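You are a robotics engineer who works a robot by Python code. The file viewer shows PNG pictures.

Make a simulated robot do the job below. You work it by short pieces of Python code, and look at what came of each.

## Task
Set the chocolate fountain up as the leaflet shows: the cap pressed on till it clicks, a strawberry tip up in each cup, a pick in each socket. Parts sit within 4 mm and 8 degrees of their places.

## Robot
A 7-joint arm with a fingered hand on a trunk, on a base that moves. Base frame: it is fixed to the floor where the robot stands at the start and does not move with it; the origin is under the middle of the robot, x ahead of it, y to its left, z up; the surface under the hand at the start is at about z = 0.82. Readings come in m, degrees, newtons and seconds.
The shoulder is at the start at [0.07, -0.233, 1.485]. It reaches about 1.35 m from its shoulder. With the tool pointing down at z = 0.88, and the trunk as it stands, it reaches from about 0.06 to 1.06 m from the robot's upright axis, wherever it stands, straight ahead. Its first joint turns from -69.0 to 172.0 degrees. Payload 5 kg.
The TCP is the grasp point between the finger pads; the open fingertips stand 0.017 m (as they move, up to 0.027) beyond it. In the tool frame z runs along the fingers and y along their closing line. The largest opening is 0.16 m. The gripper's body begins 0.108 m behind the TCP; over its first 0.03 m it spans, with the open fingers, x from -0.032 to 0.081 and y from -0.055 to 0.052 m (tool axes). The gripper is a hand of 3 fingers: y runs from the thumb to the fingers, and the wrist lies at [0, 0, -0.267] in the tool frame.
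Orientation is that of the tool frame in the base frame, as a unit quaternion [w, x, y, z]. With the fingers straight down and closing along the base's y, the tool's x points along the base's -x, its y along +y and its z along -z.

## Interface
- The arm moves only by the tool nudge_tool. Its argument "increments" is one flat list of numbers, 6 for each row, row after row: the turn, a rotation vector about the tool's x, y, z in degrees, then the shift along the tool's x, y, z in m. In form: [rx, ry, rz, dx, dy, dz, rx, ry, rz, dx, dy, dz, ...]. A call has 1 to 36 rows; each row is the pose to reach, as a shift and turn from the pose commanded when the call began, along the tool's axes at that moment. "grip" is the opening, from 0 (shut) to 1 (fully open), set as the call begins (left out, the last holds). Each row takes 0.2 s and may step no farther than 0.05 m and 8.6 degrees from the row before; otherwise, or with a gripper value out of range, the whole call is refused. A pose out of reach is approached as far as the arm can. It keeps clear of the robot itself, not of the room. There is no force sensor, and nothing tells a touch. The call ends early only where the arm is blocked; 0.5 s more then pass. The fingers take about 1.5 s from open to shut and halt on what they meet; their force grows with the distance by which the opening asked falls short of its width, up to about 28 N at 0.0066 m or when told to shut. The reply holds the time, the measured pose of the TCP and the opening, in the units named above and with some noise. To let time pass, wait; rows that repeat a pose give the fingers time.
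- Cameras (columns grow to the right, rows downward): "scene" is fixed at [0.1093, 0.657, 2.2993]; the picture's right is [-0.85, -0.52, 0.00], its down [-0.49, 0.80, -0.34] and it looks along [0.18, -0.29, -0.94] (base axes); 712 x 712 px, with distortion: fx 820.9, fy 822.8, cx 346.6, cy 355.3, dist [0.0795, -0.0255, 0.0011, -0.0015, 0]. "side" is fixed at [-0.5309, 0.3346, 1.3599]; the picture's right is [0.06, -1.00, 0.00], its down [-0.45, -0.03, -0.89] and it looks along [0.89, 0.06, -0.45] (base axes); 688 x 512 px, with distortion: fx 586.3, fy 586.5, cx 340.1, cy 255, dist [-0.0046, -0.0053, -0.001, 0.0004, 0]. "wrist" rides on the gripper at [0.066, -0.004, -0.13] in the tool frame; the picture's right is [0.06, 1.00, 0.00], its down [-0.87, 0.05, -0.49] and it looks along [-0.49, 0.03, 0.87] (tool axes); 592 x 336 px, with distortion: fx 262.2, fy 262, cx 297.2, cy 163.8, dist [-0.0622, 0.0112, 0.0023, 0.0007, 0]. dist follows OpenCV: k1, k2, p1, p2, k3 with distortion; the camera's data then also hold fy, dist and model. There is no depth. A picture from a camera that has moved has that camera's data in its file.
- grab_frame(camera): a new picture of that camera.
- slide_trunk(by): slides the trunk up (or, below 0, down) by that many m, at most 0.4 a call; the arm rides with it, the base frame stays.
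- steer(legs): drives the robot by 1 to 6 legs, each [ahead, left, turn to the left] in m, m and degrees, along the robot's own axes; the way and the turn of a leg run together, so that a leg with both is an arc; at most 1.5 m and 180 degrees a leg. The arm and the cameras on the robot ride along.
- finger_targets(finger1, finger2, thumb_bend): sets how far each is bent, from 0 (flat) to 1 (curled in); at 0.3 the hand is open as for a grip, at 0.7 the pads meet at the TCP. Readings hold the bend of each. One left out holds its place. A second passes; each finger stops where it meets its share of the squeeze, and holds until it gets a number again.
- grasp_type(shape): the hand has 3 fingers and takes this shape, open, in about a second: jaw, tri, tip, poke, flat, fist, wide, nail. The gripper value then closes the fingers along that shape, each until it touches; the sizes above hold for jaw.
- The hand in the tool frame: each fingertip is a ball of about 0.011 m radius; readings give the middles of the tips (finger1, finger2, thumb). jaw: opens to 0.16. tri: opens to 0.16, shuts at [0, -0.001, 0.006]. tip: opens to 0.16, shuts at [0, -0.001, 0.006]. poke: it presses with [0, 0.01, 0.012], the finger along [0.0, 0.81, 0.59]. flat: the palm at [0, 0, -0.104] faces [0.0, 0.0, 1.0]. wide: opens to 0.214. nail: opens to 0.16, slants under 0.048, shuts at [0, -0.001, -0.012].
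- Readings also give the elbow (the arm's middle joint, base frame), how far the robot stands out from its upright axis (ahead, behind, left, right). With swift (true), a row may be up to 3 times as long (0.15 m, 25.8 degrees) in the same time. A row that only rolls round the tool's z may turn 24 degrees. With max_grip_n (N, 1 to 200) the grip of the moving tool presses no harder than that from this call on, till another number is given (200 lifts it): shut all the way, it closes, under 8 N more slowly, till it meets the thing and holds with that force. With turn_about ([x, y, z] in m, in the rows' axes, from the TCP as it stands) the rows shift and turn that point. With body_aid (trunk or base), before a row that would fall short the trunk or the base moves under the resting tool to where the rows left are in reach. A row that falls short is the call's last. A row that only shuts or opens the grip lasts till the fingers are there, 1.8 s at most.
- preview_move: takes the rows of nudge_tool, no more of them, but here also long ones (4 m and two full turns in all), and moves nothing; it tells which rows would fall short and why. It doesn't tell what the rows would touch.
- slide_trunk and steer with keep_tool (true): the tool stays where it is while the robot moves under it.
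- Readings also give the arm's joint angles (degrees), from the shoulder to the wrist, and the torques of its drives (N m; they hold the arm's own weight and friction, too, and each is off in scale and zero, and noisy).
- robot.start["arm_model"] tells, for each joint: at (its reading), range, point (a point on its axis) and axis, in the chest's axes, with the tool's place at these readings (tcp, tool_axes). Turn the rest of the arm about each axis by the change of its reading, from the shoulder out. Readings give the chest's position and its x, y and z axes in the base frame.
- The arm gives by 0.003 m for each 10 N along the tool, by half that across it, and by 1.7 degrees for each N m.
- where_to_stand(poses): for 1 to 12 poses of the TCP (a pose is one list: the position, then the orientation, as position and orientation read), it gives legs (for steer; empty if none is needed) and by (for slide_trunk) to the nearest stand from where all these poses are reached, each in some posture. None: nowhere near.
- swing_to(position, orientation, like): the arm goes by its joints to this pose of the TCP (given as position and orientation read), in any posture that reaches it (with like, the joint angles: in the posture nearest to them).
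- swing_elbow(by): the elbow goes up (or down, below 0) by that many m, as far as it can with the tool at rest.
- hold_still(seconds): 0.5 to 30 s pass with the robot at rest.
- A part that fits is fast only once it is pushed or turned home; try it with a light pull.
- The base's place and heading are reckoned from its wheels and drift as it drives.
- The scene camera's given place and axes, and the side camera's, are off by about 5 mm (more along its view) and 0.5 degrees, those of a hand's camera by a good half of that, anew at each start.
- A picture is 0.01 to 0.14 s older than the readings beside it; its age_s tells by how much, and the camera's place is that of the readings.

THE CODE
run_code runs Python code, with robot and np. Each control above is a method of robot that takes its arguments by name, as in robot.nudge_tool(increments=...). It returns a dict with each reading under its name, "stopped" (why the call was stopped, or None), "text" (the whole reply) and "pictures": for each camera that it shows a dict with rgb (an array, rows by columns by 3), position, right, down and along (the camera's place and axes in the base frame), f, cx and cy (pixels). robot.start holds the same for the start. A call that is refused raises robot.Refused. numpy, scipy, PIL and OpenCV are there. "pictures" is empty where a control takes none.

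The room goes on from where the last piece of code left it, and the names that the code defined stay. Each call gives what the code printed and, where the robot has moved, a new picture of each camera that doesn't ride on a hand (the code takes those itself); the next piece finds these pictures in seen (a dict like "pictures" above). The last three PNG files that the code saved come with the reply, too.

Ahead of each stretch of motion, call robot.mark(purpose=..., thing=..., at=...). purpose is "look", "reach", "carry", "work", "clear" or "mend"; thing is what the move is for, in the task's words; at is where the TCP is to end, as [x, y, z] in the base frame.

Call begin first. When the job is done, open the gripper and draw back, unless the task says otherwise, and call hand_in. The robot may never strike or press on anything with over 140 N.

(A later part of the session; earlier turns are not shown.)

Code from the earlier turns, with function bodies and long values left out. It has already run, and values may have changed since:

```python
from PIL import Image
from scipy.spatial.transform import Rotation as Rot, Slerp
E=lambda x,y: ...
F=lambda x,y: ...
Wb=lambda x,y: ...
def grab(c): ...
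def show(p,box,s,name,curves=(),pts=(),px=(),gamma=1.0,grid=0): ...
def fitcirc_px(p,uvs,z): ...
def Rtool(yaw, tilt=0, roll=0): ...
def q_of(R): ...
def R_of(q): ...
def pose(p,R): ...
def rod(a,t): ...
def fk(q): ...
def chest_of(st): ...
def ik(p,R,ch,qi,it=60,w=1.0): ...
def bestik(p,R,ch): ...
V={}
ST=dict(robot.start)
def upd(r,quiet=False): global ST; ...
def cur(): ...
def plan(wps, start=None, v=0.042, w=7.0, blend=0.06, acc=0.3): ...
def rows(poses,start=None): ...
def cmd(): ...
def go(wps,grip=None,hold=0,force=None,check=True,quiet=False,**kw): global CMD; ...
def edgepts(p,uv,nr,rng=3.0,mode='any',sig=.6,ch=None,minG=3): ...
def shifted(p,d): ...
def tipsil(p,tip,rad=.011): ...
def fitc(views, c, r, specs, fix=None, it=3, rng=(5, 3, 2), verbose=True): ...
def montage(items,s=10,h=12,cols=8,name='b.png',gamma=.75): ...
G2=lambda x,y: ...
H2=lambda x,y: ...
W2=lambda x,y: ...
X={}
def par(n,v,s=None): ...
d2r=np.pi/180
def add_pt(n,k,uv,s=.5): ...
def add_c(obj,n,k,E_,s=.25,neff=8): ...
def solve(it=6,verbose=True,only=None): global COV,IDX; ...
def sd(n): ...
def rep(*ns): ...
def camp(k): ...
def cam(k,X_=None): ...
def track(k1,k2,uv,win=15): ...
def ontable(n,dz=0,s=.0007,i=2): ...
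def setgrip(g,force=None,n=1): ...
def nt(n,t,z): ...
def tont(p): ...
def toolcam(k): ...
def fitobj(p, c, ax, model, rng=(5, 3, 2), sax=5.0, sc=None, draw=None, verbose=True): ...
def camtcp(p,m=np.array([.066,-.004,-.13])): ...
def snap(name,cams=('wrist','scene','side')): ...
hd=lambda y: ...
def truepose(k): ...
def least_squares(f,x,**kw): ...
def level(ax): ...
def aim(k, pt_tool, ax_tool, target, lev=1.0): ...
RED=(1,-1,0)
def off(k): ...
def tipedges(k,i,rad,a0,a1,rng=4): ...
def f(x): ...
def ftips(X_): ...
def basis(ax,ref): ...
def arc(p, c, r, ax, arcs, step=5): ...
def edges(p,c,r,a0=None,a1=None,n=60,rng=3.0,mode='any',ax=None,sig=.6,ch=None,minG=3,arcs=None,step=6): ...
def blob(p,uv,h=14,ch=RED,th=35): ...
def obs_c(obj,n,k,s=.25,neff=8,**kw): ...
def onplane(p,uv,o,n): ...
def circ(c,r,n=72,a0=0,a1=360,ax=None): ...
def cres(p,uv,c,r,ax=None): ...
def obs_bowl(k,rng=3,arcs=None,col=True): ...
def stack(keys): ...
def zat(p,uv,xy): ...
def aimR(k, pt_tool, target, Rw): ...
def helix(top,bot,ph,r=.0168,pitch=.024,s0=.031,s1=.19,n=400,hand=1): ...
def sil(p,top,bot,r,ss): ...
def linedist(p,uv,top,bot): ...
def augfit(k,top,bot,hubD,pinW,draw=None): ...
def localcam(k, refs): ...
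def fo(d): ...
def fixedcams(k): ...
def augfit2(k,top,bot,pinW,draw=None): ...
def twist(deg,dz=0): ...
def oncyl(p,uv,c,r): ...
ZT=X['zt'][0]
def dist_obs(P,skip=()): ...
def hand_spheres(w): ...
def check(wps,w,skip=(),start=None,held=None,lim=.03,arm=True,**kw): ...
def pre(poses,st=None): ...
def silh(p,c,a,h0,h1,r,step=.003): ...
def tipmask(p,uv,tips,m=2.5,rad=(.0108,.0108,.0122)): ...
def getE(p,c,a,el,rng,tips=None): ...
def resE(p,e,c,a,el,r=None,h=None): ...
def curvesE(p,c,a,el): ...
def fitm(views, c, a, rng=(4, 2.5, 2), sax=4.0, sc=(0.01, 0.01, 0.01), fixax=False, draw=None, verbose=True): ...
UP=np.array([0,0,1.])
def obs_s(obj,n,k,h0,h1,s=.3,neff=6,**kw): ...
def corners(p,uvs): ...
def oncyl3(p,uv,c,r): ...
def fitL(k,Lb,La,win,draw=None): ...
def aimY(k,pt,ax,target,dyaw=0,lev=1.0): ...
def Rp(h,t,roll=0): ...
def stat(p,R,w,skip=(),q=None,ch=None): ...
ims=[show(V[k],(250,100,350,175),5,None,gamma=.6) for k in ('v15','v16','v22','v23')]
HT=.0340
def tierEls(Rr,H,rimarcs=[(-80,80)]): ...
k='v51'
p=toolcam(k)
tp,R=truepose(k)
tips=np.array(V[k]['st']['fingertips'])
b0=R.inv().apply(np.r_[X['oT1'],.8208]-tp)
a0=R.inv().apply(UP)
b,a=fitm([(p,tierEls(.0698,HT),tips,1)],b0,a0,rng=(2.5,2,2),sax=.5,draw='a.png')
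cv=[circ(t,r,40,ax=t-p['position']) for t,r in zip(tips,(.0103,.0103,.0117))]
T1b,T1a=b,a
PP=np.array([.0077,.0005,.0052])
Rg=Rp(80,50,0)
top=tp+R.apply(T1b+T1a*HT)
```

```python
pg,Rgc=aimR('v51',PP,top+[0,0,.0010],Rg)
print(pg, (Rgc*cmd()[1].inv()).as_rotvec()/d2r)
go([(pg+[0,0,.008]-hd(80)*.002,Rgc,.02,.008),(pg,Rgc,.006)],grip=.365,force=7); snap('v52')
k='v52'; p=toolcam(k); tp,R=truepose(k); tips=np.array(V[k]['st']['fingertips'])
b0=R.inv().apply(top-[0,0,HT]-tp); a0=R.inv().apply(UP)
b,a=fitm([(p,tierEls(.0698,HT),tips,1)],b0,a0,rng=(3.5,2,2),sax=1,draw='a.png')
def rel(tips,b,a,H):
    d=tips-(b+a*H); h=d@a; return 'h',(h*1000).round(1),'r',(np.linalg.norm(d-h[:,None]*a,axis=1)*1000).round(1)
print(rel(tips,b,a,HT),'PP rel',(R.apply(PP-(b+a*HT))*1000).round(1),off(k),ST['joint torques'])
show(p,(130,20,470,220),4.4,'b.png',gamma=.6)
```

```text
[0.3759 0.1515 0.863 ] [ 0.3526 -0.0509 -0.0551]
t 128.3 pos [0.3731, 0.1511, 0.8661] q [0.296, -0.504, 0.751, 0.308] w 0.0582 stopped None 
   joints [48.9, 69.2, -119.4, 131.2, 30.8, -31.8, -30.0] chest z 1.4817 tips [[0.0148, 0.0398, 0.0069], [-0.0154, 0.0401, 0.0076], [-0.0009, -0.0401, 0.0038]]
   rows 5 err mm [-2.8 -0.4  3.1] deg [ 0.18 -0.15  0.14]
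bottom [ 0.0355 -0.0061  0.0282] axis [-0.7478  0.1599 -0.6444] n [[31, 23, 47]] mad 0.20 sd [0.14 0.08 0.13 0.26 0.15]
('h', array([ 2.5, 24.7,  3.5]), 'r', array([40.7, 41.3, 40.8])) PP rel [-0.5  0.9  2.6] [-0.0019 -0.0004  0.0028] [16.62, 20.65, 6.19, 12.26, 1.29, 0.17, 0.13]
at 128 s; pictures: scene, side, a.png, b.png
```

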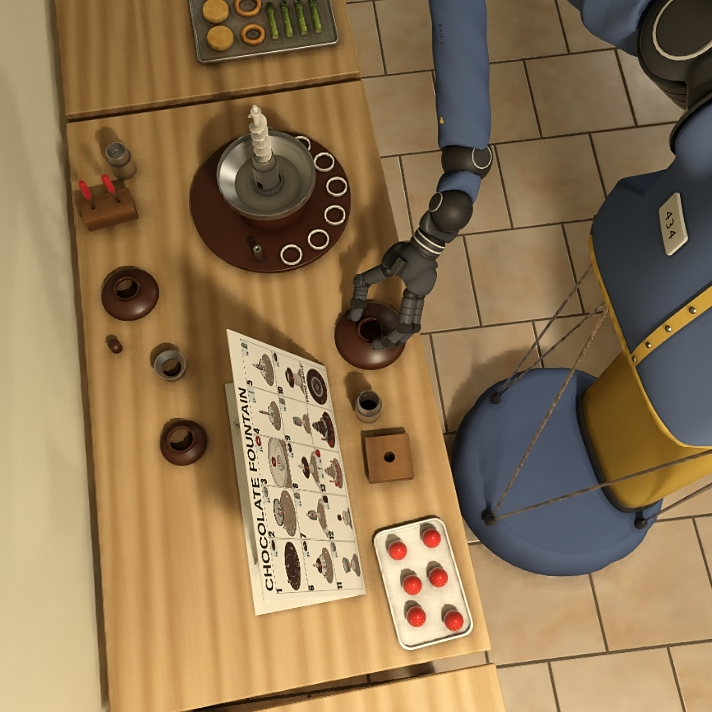

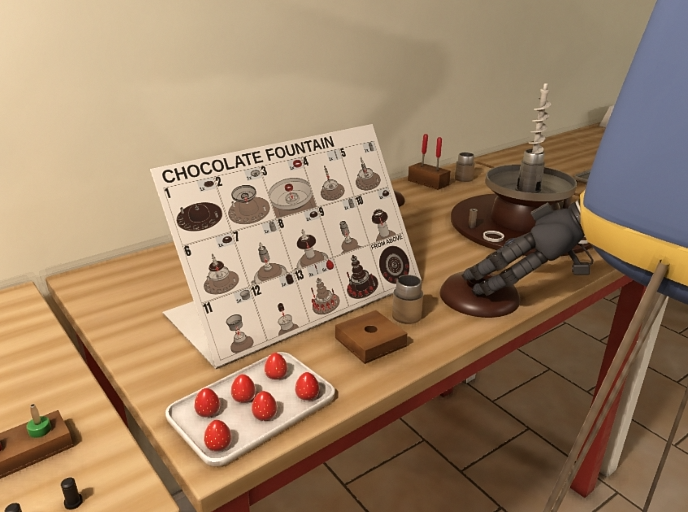

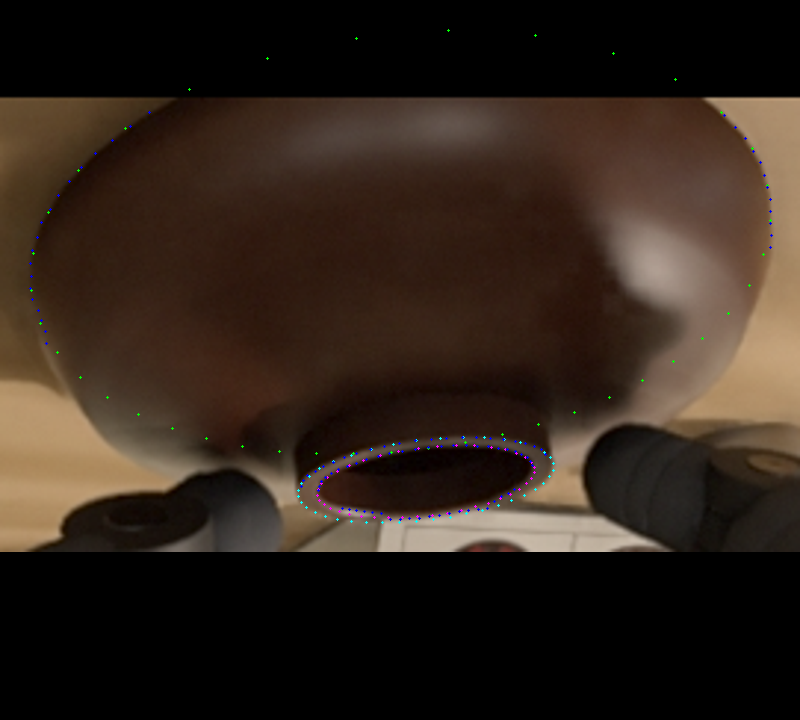

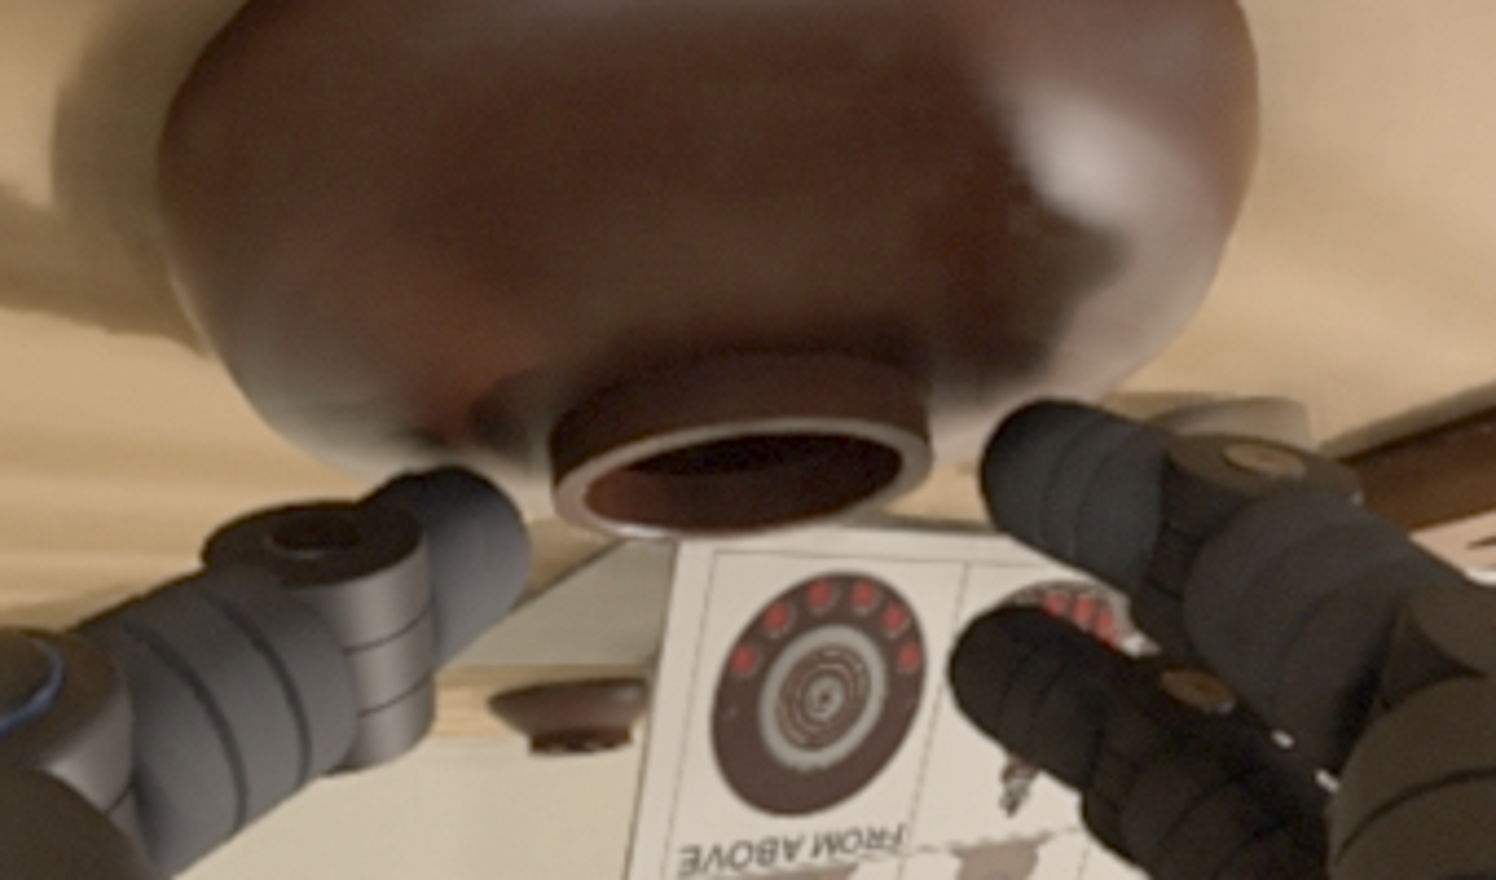

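```python
pg,Rgc=cmd(); pg=pg+[.0003,-.0006,-.0024]
go([(pg,Rgc,.004)]); print(ST['joint torques'])
r=upd(robot.finger_targets(finger1=.635,thumb_bend=.635)); print(r['bend'],r['text'][:200])
snap('v53')
k='v53'; p=toolcam(k); tp,R=truepose(k); tips=np.array(V[k]['st']['fingertips'])
b0=R.inv().apply(top-[0,0,HT]-tp); a0=R.inv().apply(UP)
b,a=fitm([(p,tierEls(.0698,HT),tips,1)],b0,a0,rng=(3.5,2,2),sax=2)
print(rel(tips,b,a,HT),'PP rel',(R.apply(PP-(b+a*HT))*1000).round(1),off(k),ST['joint torques'],R.apply(a))
show(p,(130,20,470,220),4.4,'b.png',gamma=.6)
```

```text
t 129.0 pos [0.3754, 0.149, 0.8651] q [0.298, -0.505, 0.749, 0.306] w 0.0574 stopped None 
   joints [48.6, 69.1, -119.4, 131.1, 31.4, -31.8, -30.6] chest z 1.4818 tips [[0.0153, 0.0395, 0.0061], [-0.0154, 0.0401, 0.0076], [-0.0002, -0.0408, 0.0051]]
   rows 1 err mm [-0.8 -1.9  4.5] deg [ 0.16 -0.54  0.21]
[13.4, 24.18, 4.16, 10.47, -0.25, -0.68, 0.37]
t 129.9 pos [0.3755, 0.149, 0.8652] q [0.298, -0.505, 0.75, 0.306] w 0.064 stopped None 
   joints [48.7, 69.2, -119.4, 131.1, 31.0, -31.7, -30.3] chest z 1.4818 tips [[0.0151, 0.0378, 0.0078], [-0.0154, 0.0401, 0.0076], [-0.0002, -0.0408, 0.0051]]
[0.56, 0.55, 0.56] time: 129.9
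position: [0.3755, 0.149, 0.8652]
orientation: [0.298, -0.505, 0.75, 0.306]
width: 0.064
shape: fingers
bend: [0.56, 0.55, 0.56]
fingertips: [[0.0151, 0.0378, 0.0078], [-0.0154, 0.0401, 0.
bottom [ 0.0357 -0.0051  0.028 ] axis [-0.7531  0.1587 -0.6385] n [[30, 23, 46]] mad 0.20 sd [0.16 0.09 0.13 0.3  0.15]
('h', array([ 1.2, 24.6,  2. ]), 'r', array([37.9, 40.3, 42.3])) PP rel [0.4 0.6 2.5] [-0.0008 -0.0008  0.0052] [15.34, 21.73, 1.76, 9.69, -0.6, -0.83, 0.36] [-0.0006 -0.0041  1.    ]
at 130 s; pictures: scene, side, b.png
```

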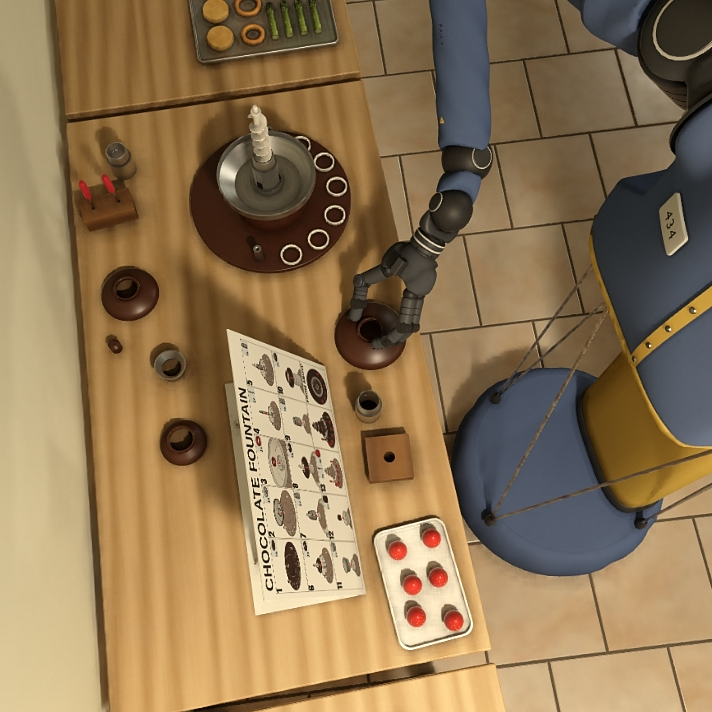

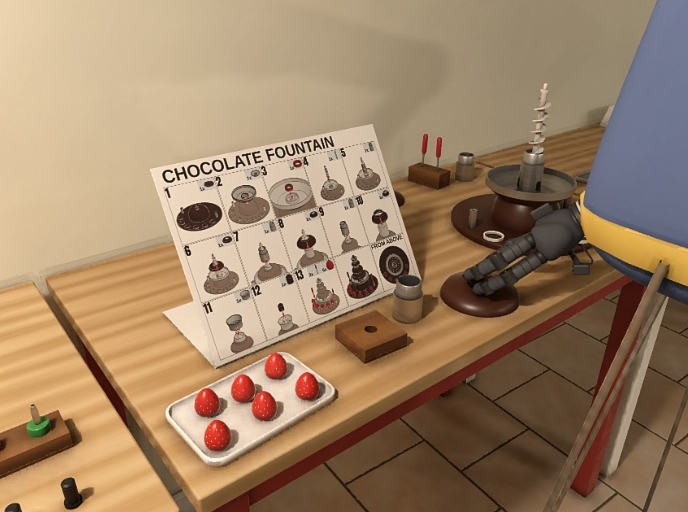

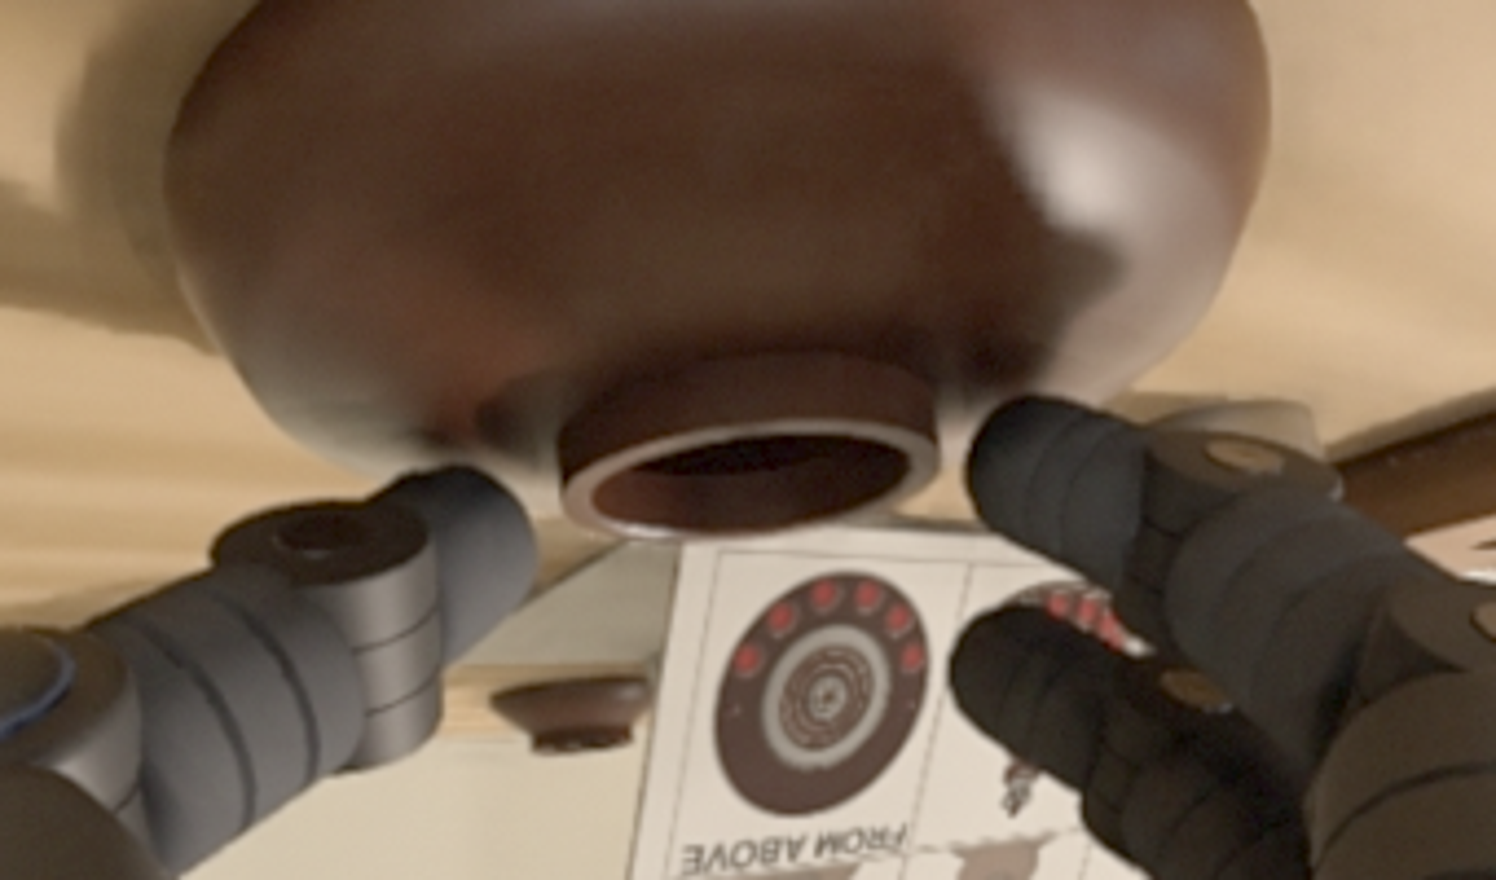

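```python
pg,Rgc=cmd(); dR=Rot.from_rotvec(hd(80)*.8*d2r); pc=pg+Rgc.apply(PP); R2=dR*Rgc
print((R2.apply([[.015,.0332,.0058],[0,-.0332,.0047]]-PP)*1000).round(1).tolist())
go([(pc+[0,0,.0038]-R2.apply(PP),R2,.004)],force=5,hold=2); print(ST['joint torques'])
def lookT(k,Rr=.0698,H=HT,topw=None,prev=None,sax=2,draw=None,rng=(3.5,2,2)):
    p=toolcam(k); tp,R=truepose(k); tips=np.array(V[k]['st']['fingertips'])
    b0,a0=prev if prev is not None else (R.inv().apply(topw-[0,0,H]-tp),R.inv().apply(UP))
    b,a=fitm([(p,tierEls(Rr,H),tips,1)],b0,a0,rng=rng,sax=sax,draw=draw)
    print('  ',rel(tips,b,a,H),'PP rel',(R.apply(PP-(b+a*H))*1000).round(1),'off',(off(k)*1000).round(1),'\n   top world',tp+R.apply(b+a*H),'axis',R.apply(a),'top tool',b+a*H); return b,a
snap('v54'); b,a=lookT('v54',topw=top)
show(V['v54'],(130,20,470,220),4.4,'b.png',gamma=.6)
```

```text
[[-32.9, 6.2, 0.0], [34.0, -6.2, 0.0]]
t 131.1 pos [0.3748, 0.1503, 0.8657] q [0.291, -0.502, 0.753, 0.311] w 0.0611 stopped None 
   joints [49.1, 69.5, -119.3, 131.2, 29.8, -31.3, -28.8] chest z 1.4816 tips [[0.0155, 0.0353, 0.008], [-0.0154, 0.0401, 0.0076], [-0.0002, -0.0408, 0.0051]]
   rows 4 err mm [-1.6 -0.5  1.3] deg [ 0.01 -0.19  0.13]
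[19.01, 22.41, 6.58, 15.57, 1.15, 0.6, 0.15]
bottom [ 0.0363 -0.0056  0.0287] axis [-0.7506  0.1713 -0.6382] n [[30, 23, 45]] mad 0.17 sd [0.13 0.08 0.12 0.23 0.13]
   ('h', array([ 1.8, 26.1,  2.4]), 'r', array([35.3, 39.9, 42.5])) PP rel [0.6 0.5 3.5] off [-1.1 -0.7  2.4] 
   top world [0.3723 0.1494 0.8543] axis [ 0.0048 -0.0014  1.    ] top tool [0.0108 0.0002 0.007 ]
at 131 s; pictures: scene, side, b.png
```

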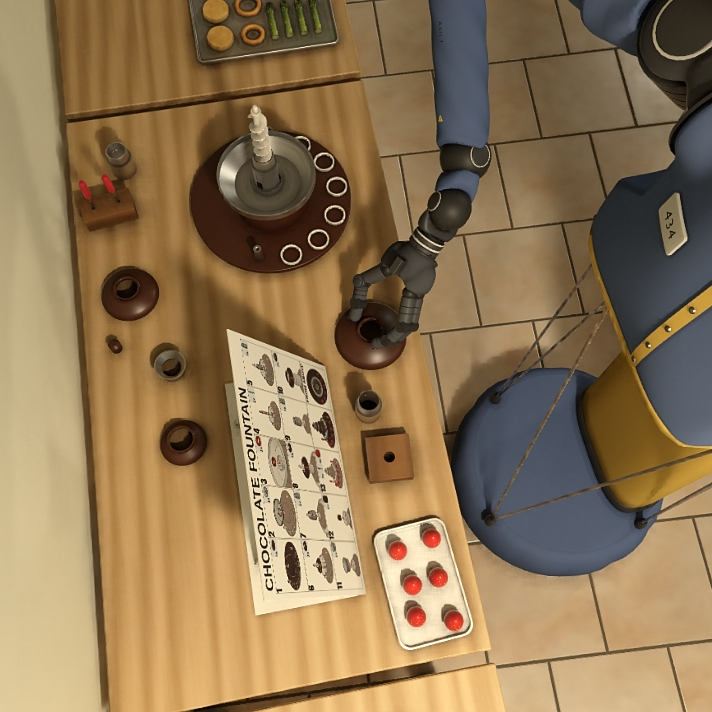

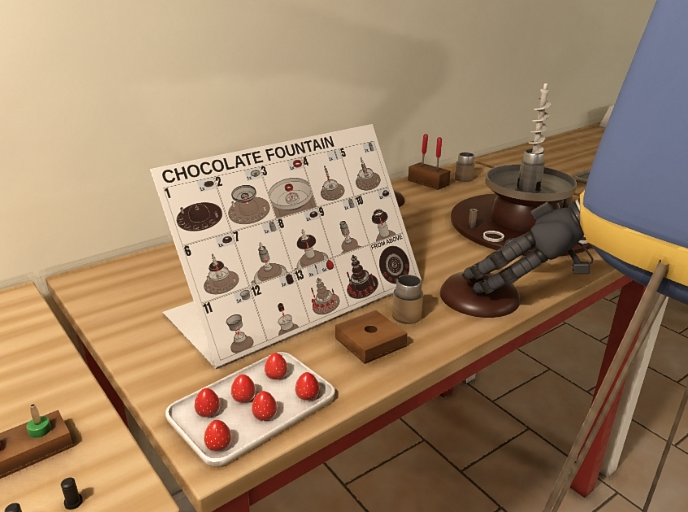

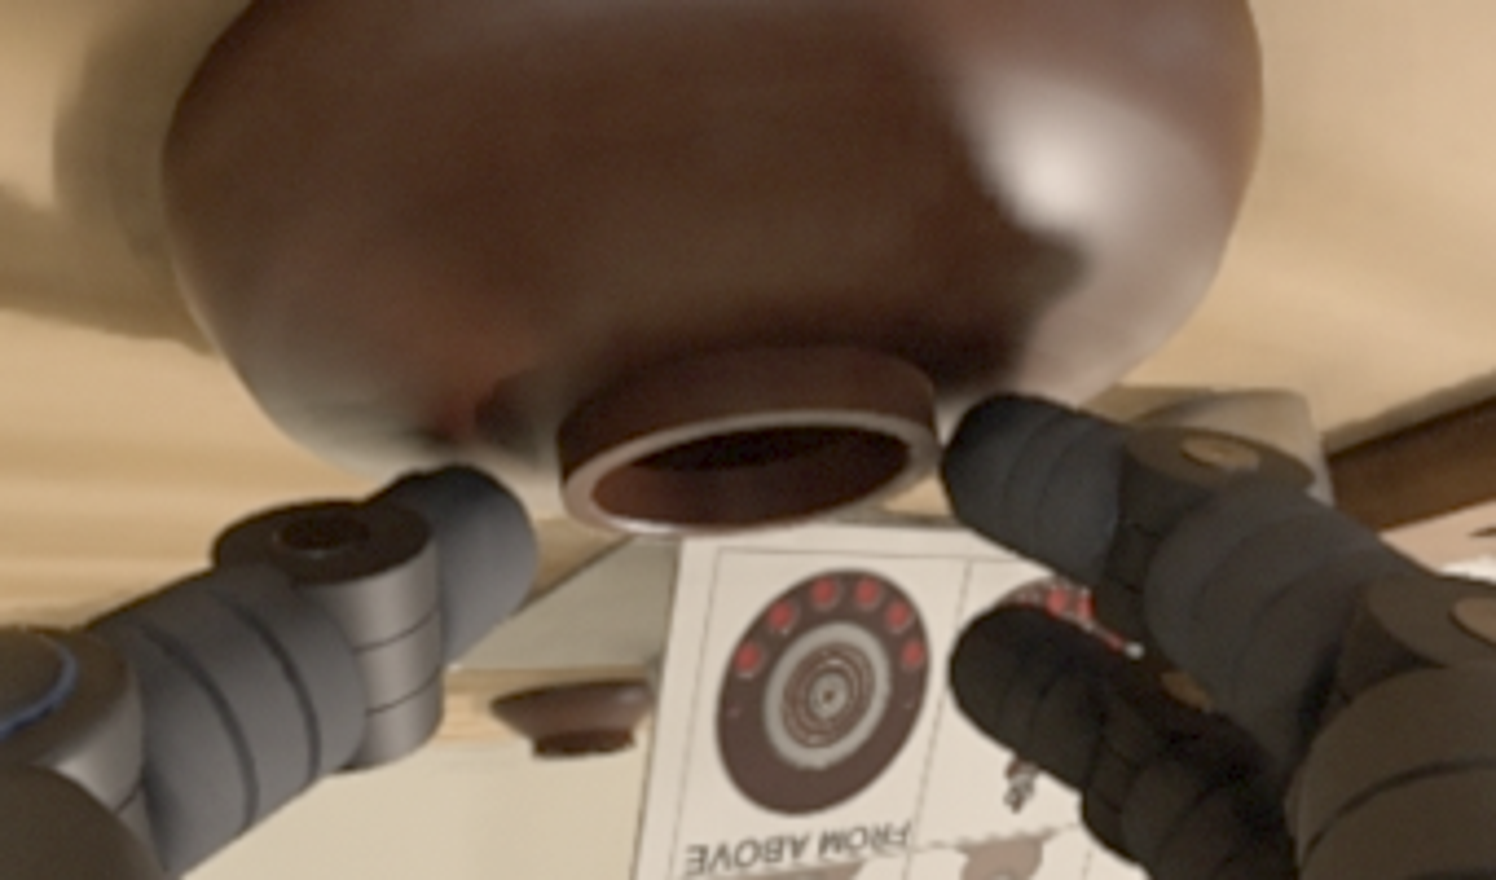

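```python
r=upd(robot.finger_targets(finger1=.635,thumb_bend=.635)); print(r['bend'],ST['joint torques'])
snap('v55'); b,a=lookT('v55',topw=top)
show(V['v55'],(130,20,470,220),4.4,'b.png',gamma=.6)
```

```text
t 132.0 pos [0.3748, 0.1502, 0.8662] q [0.292, -0.501, 0.754, 0.309] w 0.0593 stopped None 
   joints [49.1, 69.5, -119.2, 131.3, 30.0, -31.5, -29.0] chest z 1.4816 tips [[0.0152, 0.034, 0.0062], [-0.0154, 0.0401, 0.0076], [0.0009, -0.0385, 0.0063]]
[0.58, 0.55, 0.58] [16.97, 20.6, 7.24, 12.01, 1.07, 0.15, 0.09]
bottom [ 0.0366 -0.0056  0.0291] axis [-0.7513  0.1698 -0.6378] n [[30, 22, 45]] mad 0.11 sd [0.12 0.07 0.11 0.23 0.12]
   ('h', array([ 3.4, 26.5,  1.8]), 'r', array([33.9, 39.9, 40. ])) PP rel [0.6 0.4 4. ] off [-1.2 -0.8  2.9] 
   top world [0.3723 0.1493 0.8543] axis [0.0042 0.0001 1.    ] top tool [0.0111 0.0002 0.0074]
at 132 s; pictures: scene, side, b.png
```

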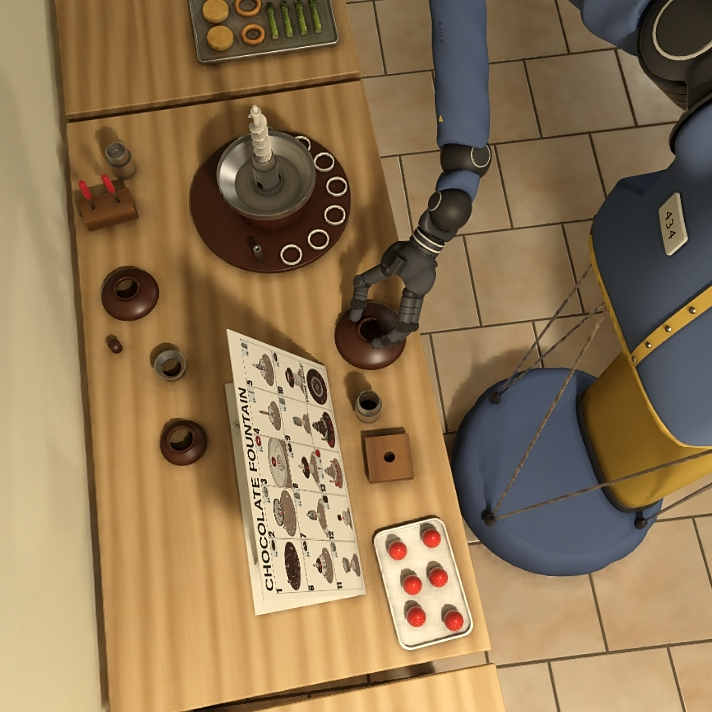

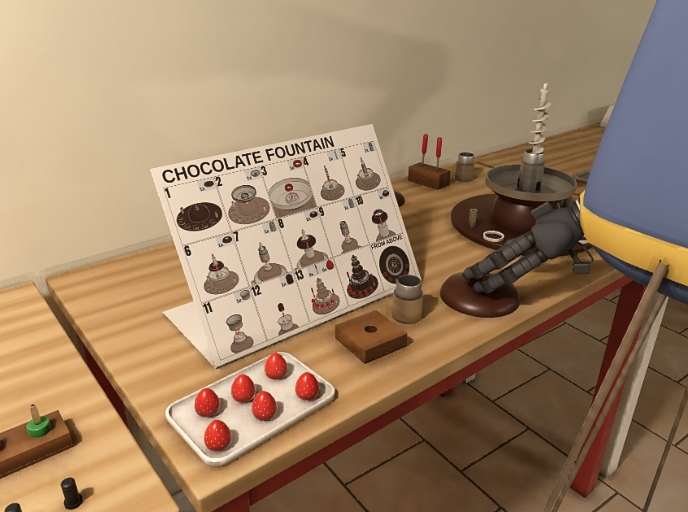

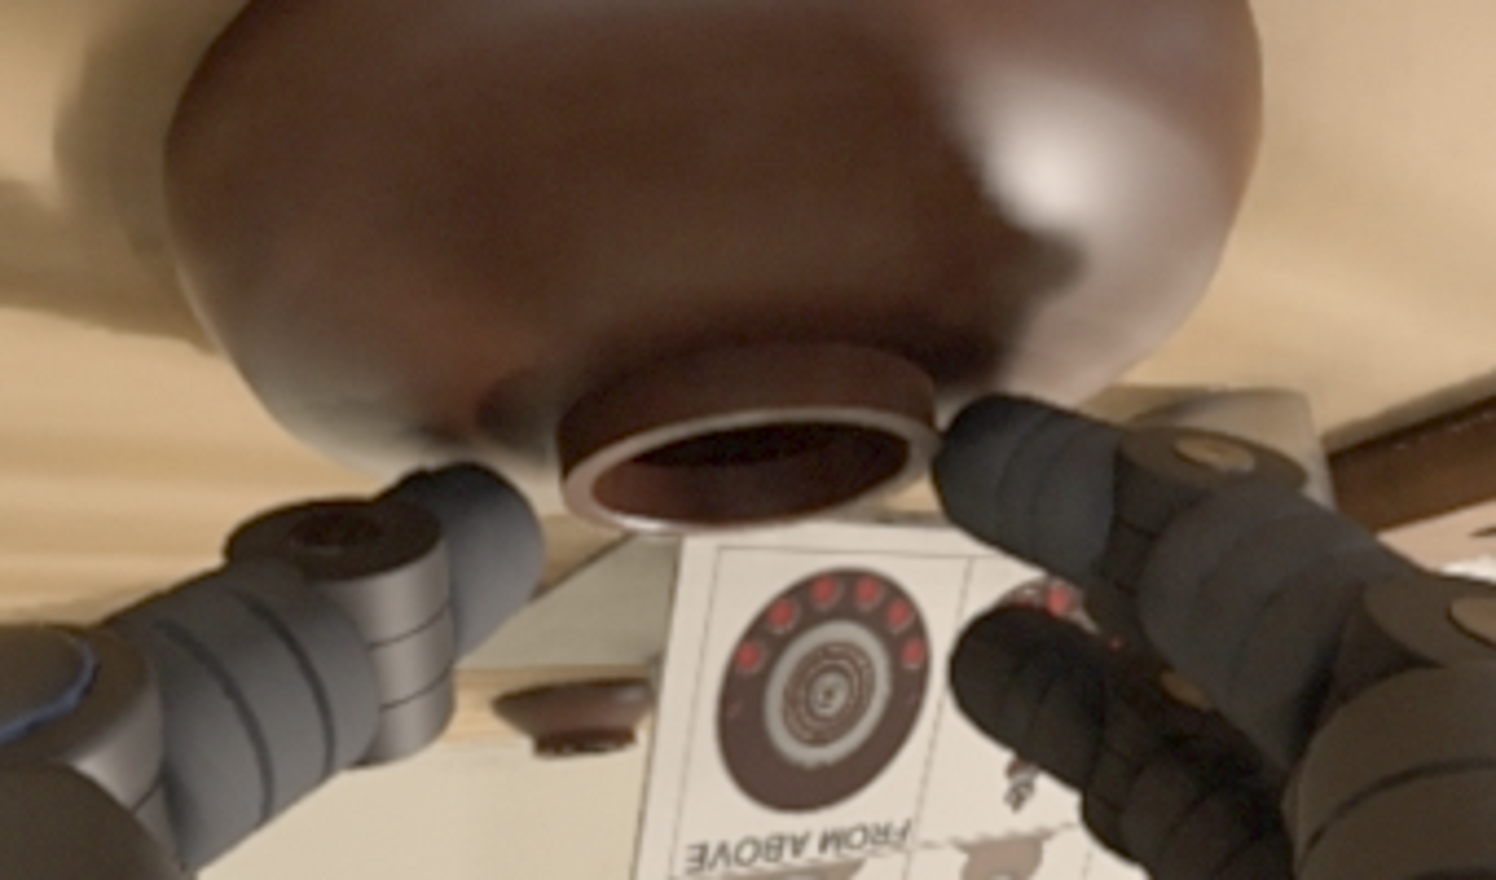

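```python
pg,Rgc=cmd(); dR=Rot.from_rotvec(-hd(80)*1.0*d2r); F1=np.array([.015,.034,.006]); pc=pg+Rgc.apply(F1); R2=dR*Rgc
go([(pc+[0,0,.0009]-R2.apply(F1),R2,.004)],quiet=True)
r=upd(robot.finger_targets(finger1=.635,thumb_bend=.635)); print(r['bend'],ST['joint torques'])
snap('v56'); b,a=lookT('v56',topw=top)
show(V['v56'],(130,20,470,220),4.4,'b.png',gamma=.6)
```

```text
rows 2 err mm [-0.4 -1.7  0.8] deg [-0.28  0.27 -0.11]
t 133.8 pos [0.3743, 0.1493, 0.868] q [0.295, -0.503, 0.752, 0.307] w 0.0525 stopped None 
   joints [48.6, 69.4, -119.2, 131.4, 30.8, -31.8, -30.0] chest z 1.4816 tips [[0.0154, 0.0329, 0.0066], [-0.0154, 0.0401, 0.0076], [0.0003, -0.0339, 0.0067]]
[0.59, 0.55, 0.6] [18.65, 23.05, 6.05, 12.14, 0.87, 0.09, 0.0]
bottom [ 0.0367 -0.0075  0.0296] axis [-0.7565  0.1624 -0.6335] n [[30, 21, 45]] mad 0.11 sd [0.13 0.07 0.11 0.25 0.12]
   ('h', array([ 3.2, 27.1,  3.7]), 'r', array([35. , 41.6, 33.5])) PP rel [-1.6  0.5  4.7] off [-1.3 -1.2  2.5] 
   top world [0.3743 0.1489 0.8547] axis [0.0042 0.0041 1.    ] top tool [ 0.011 -0.002  0.008]
at 134 s; pictures: scene, side, b.png
```

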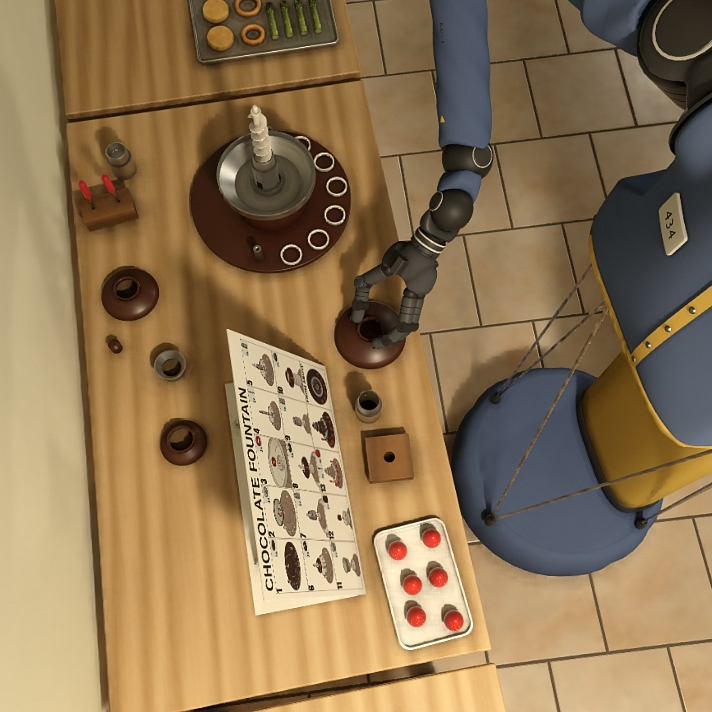

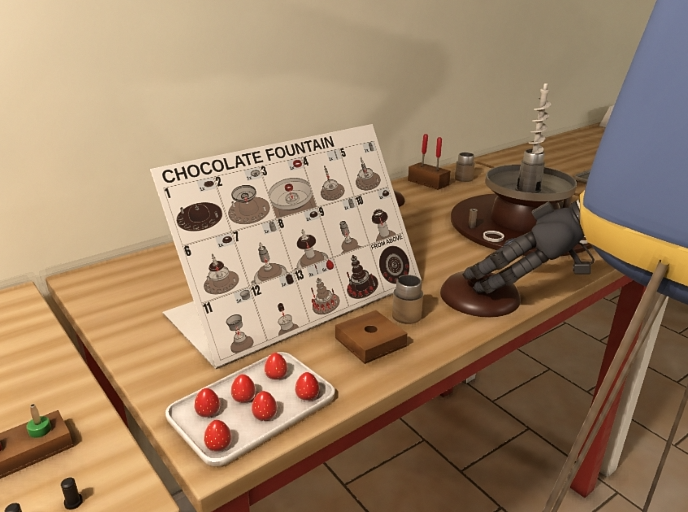

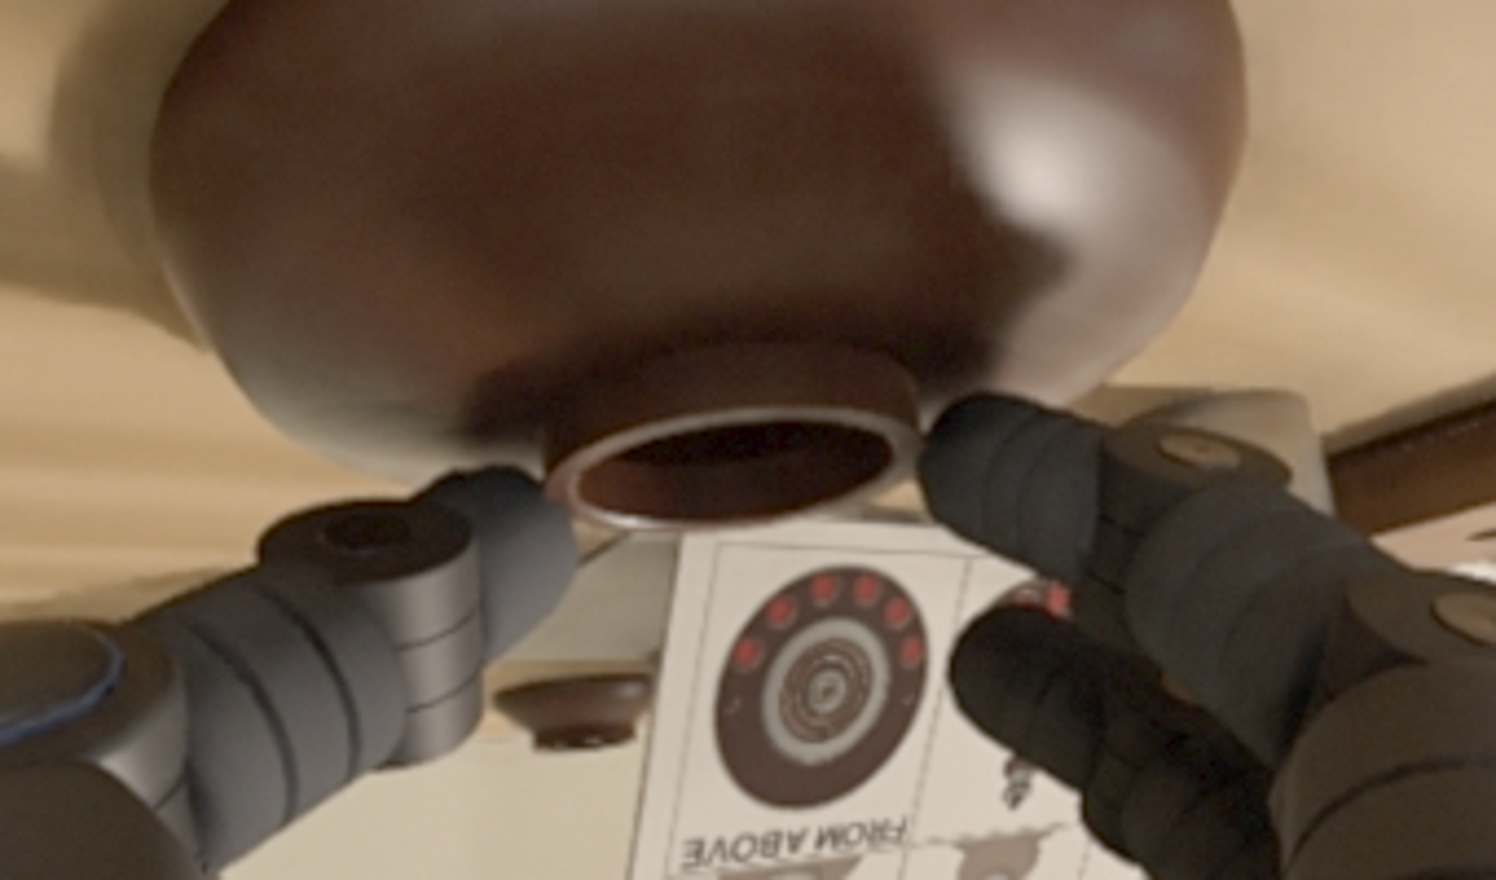

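```python
import time
pg,Rgc=cmd(); prevT=(b,a)
robot.mark(purpose='carry',thing='big tier',at=[.70,.009,.99])
go([(pg+[0,0,.013],Rgc,.008)])
snap('v57',cams=('wrist',)); t0=time.time(); time.sleep(1.5); snap('v57b')
for k in ('v57','v57b'): b,a=lookT(k,prev=prevT); print(V[k].get('age_s'),V[k].get('time'))
Image.fromarray(np.vstack([show(V[k],(130,20,470,170),4.4,None,gamma=.6) for k in('v57','v57b')])).save('b.png')
```

```text
t 134.6 pos [0.3759, 0.1501, 0.8798] q [0.298, -0.503, 0.752, 0.305] w 0.0504 stopped None 
   joints [49.1, 70.3, -118.7, 132.8, 30.0, -32.7, -30.1] chest z 1.4816 tips [[0.0156, 0.0308, 0.0068], [-0.0154, 0.0401, 0.0076], [0.0001, -0.0316, 0.0063]]
   rows 2 err mm [-0.3 -0.8  0.9] deg [ 0.08 -0.23 -0.17]
bottom [ 0.0372 -0.0084  0.0302] axis [-0.7693  0.1689 -0.6161] n [[8, 3, 11]] mad 0.80 sd [0.25 0.18 0.33 0.58 0.38]
   ('h', array([ 3.6, 28.5,  5.3]), 'r', array([33.7, 41.4, 30.6])) PP rel [-2.5 -0.2  5.6] off [-0.4 -0.8  1.7] 
   top world [0.3761 0.1498 0.866 ] axis [-0.0001  0.0283  0.9996] top tool [ 0.011  -0.0027  0.0092]
0.046 None
bottom [ 0.0366 -0.0085  0.0299] axis [-0.7754  0.1554 -0.612 ] n [[8, 4, 12]] mad 0.42 sd [0.2  0.17 0.37 0.39 0.29]
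   ('h', array([ 2.5, 27.5,  5.2]), 'r', array([34.4, 42.2, 29.8])) PP rel [-3.2 -0.3  5. ] off [-0.4 -0.8  1.7] 
   top world [0.3768 0.15   0.8665] axis [0.015  0.0308 0.9994] top tool [ 0.0103 -0.0032  0.0091]
0.046 None
at 135 s; pictures: scene, side, b.png
```

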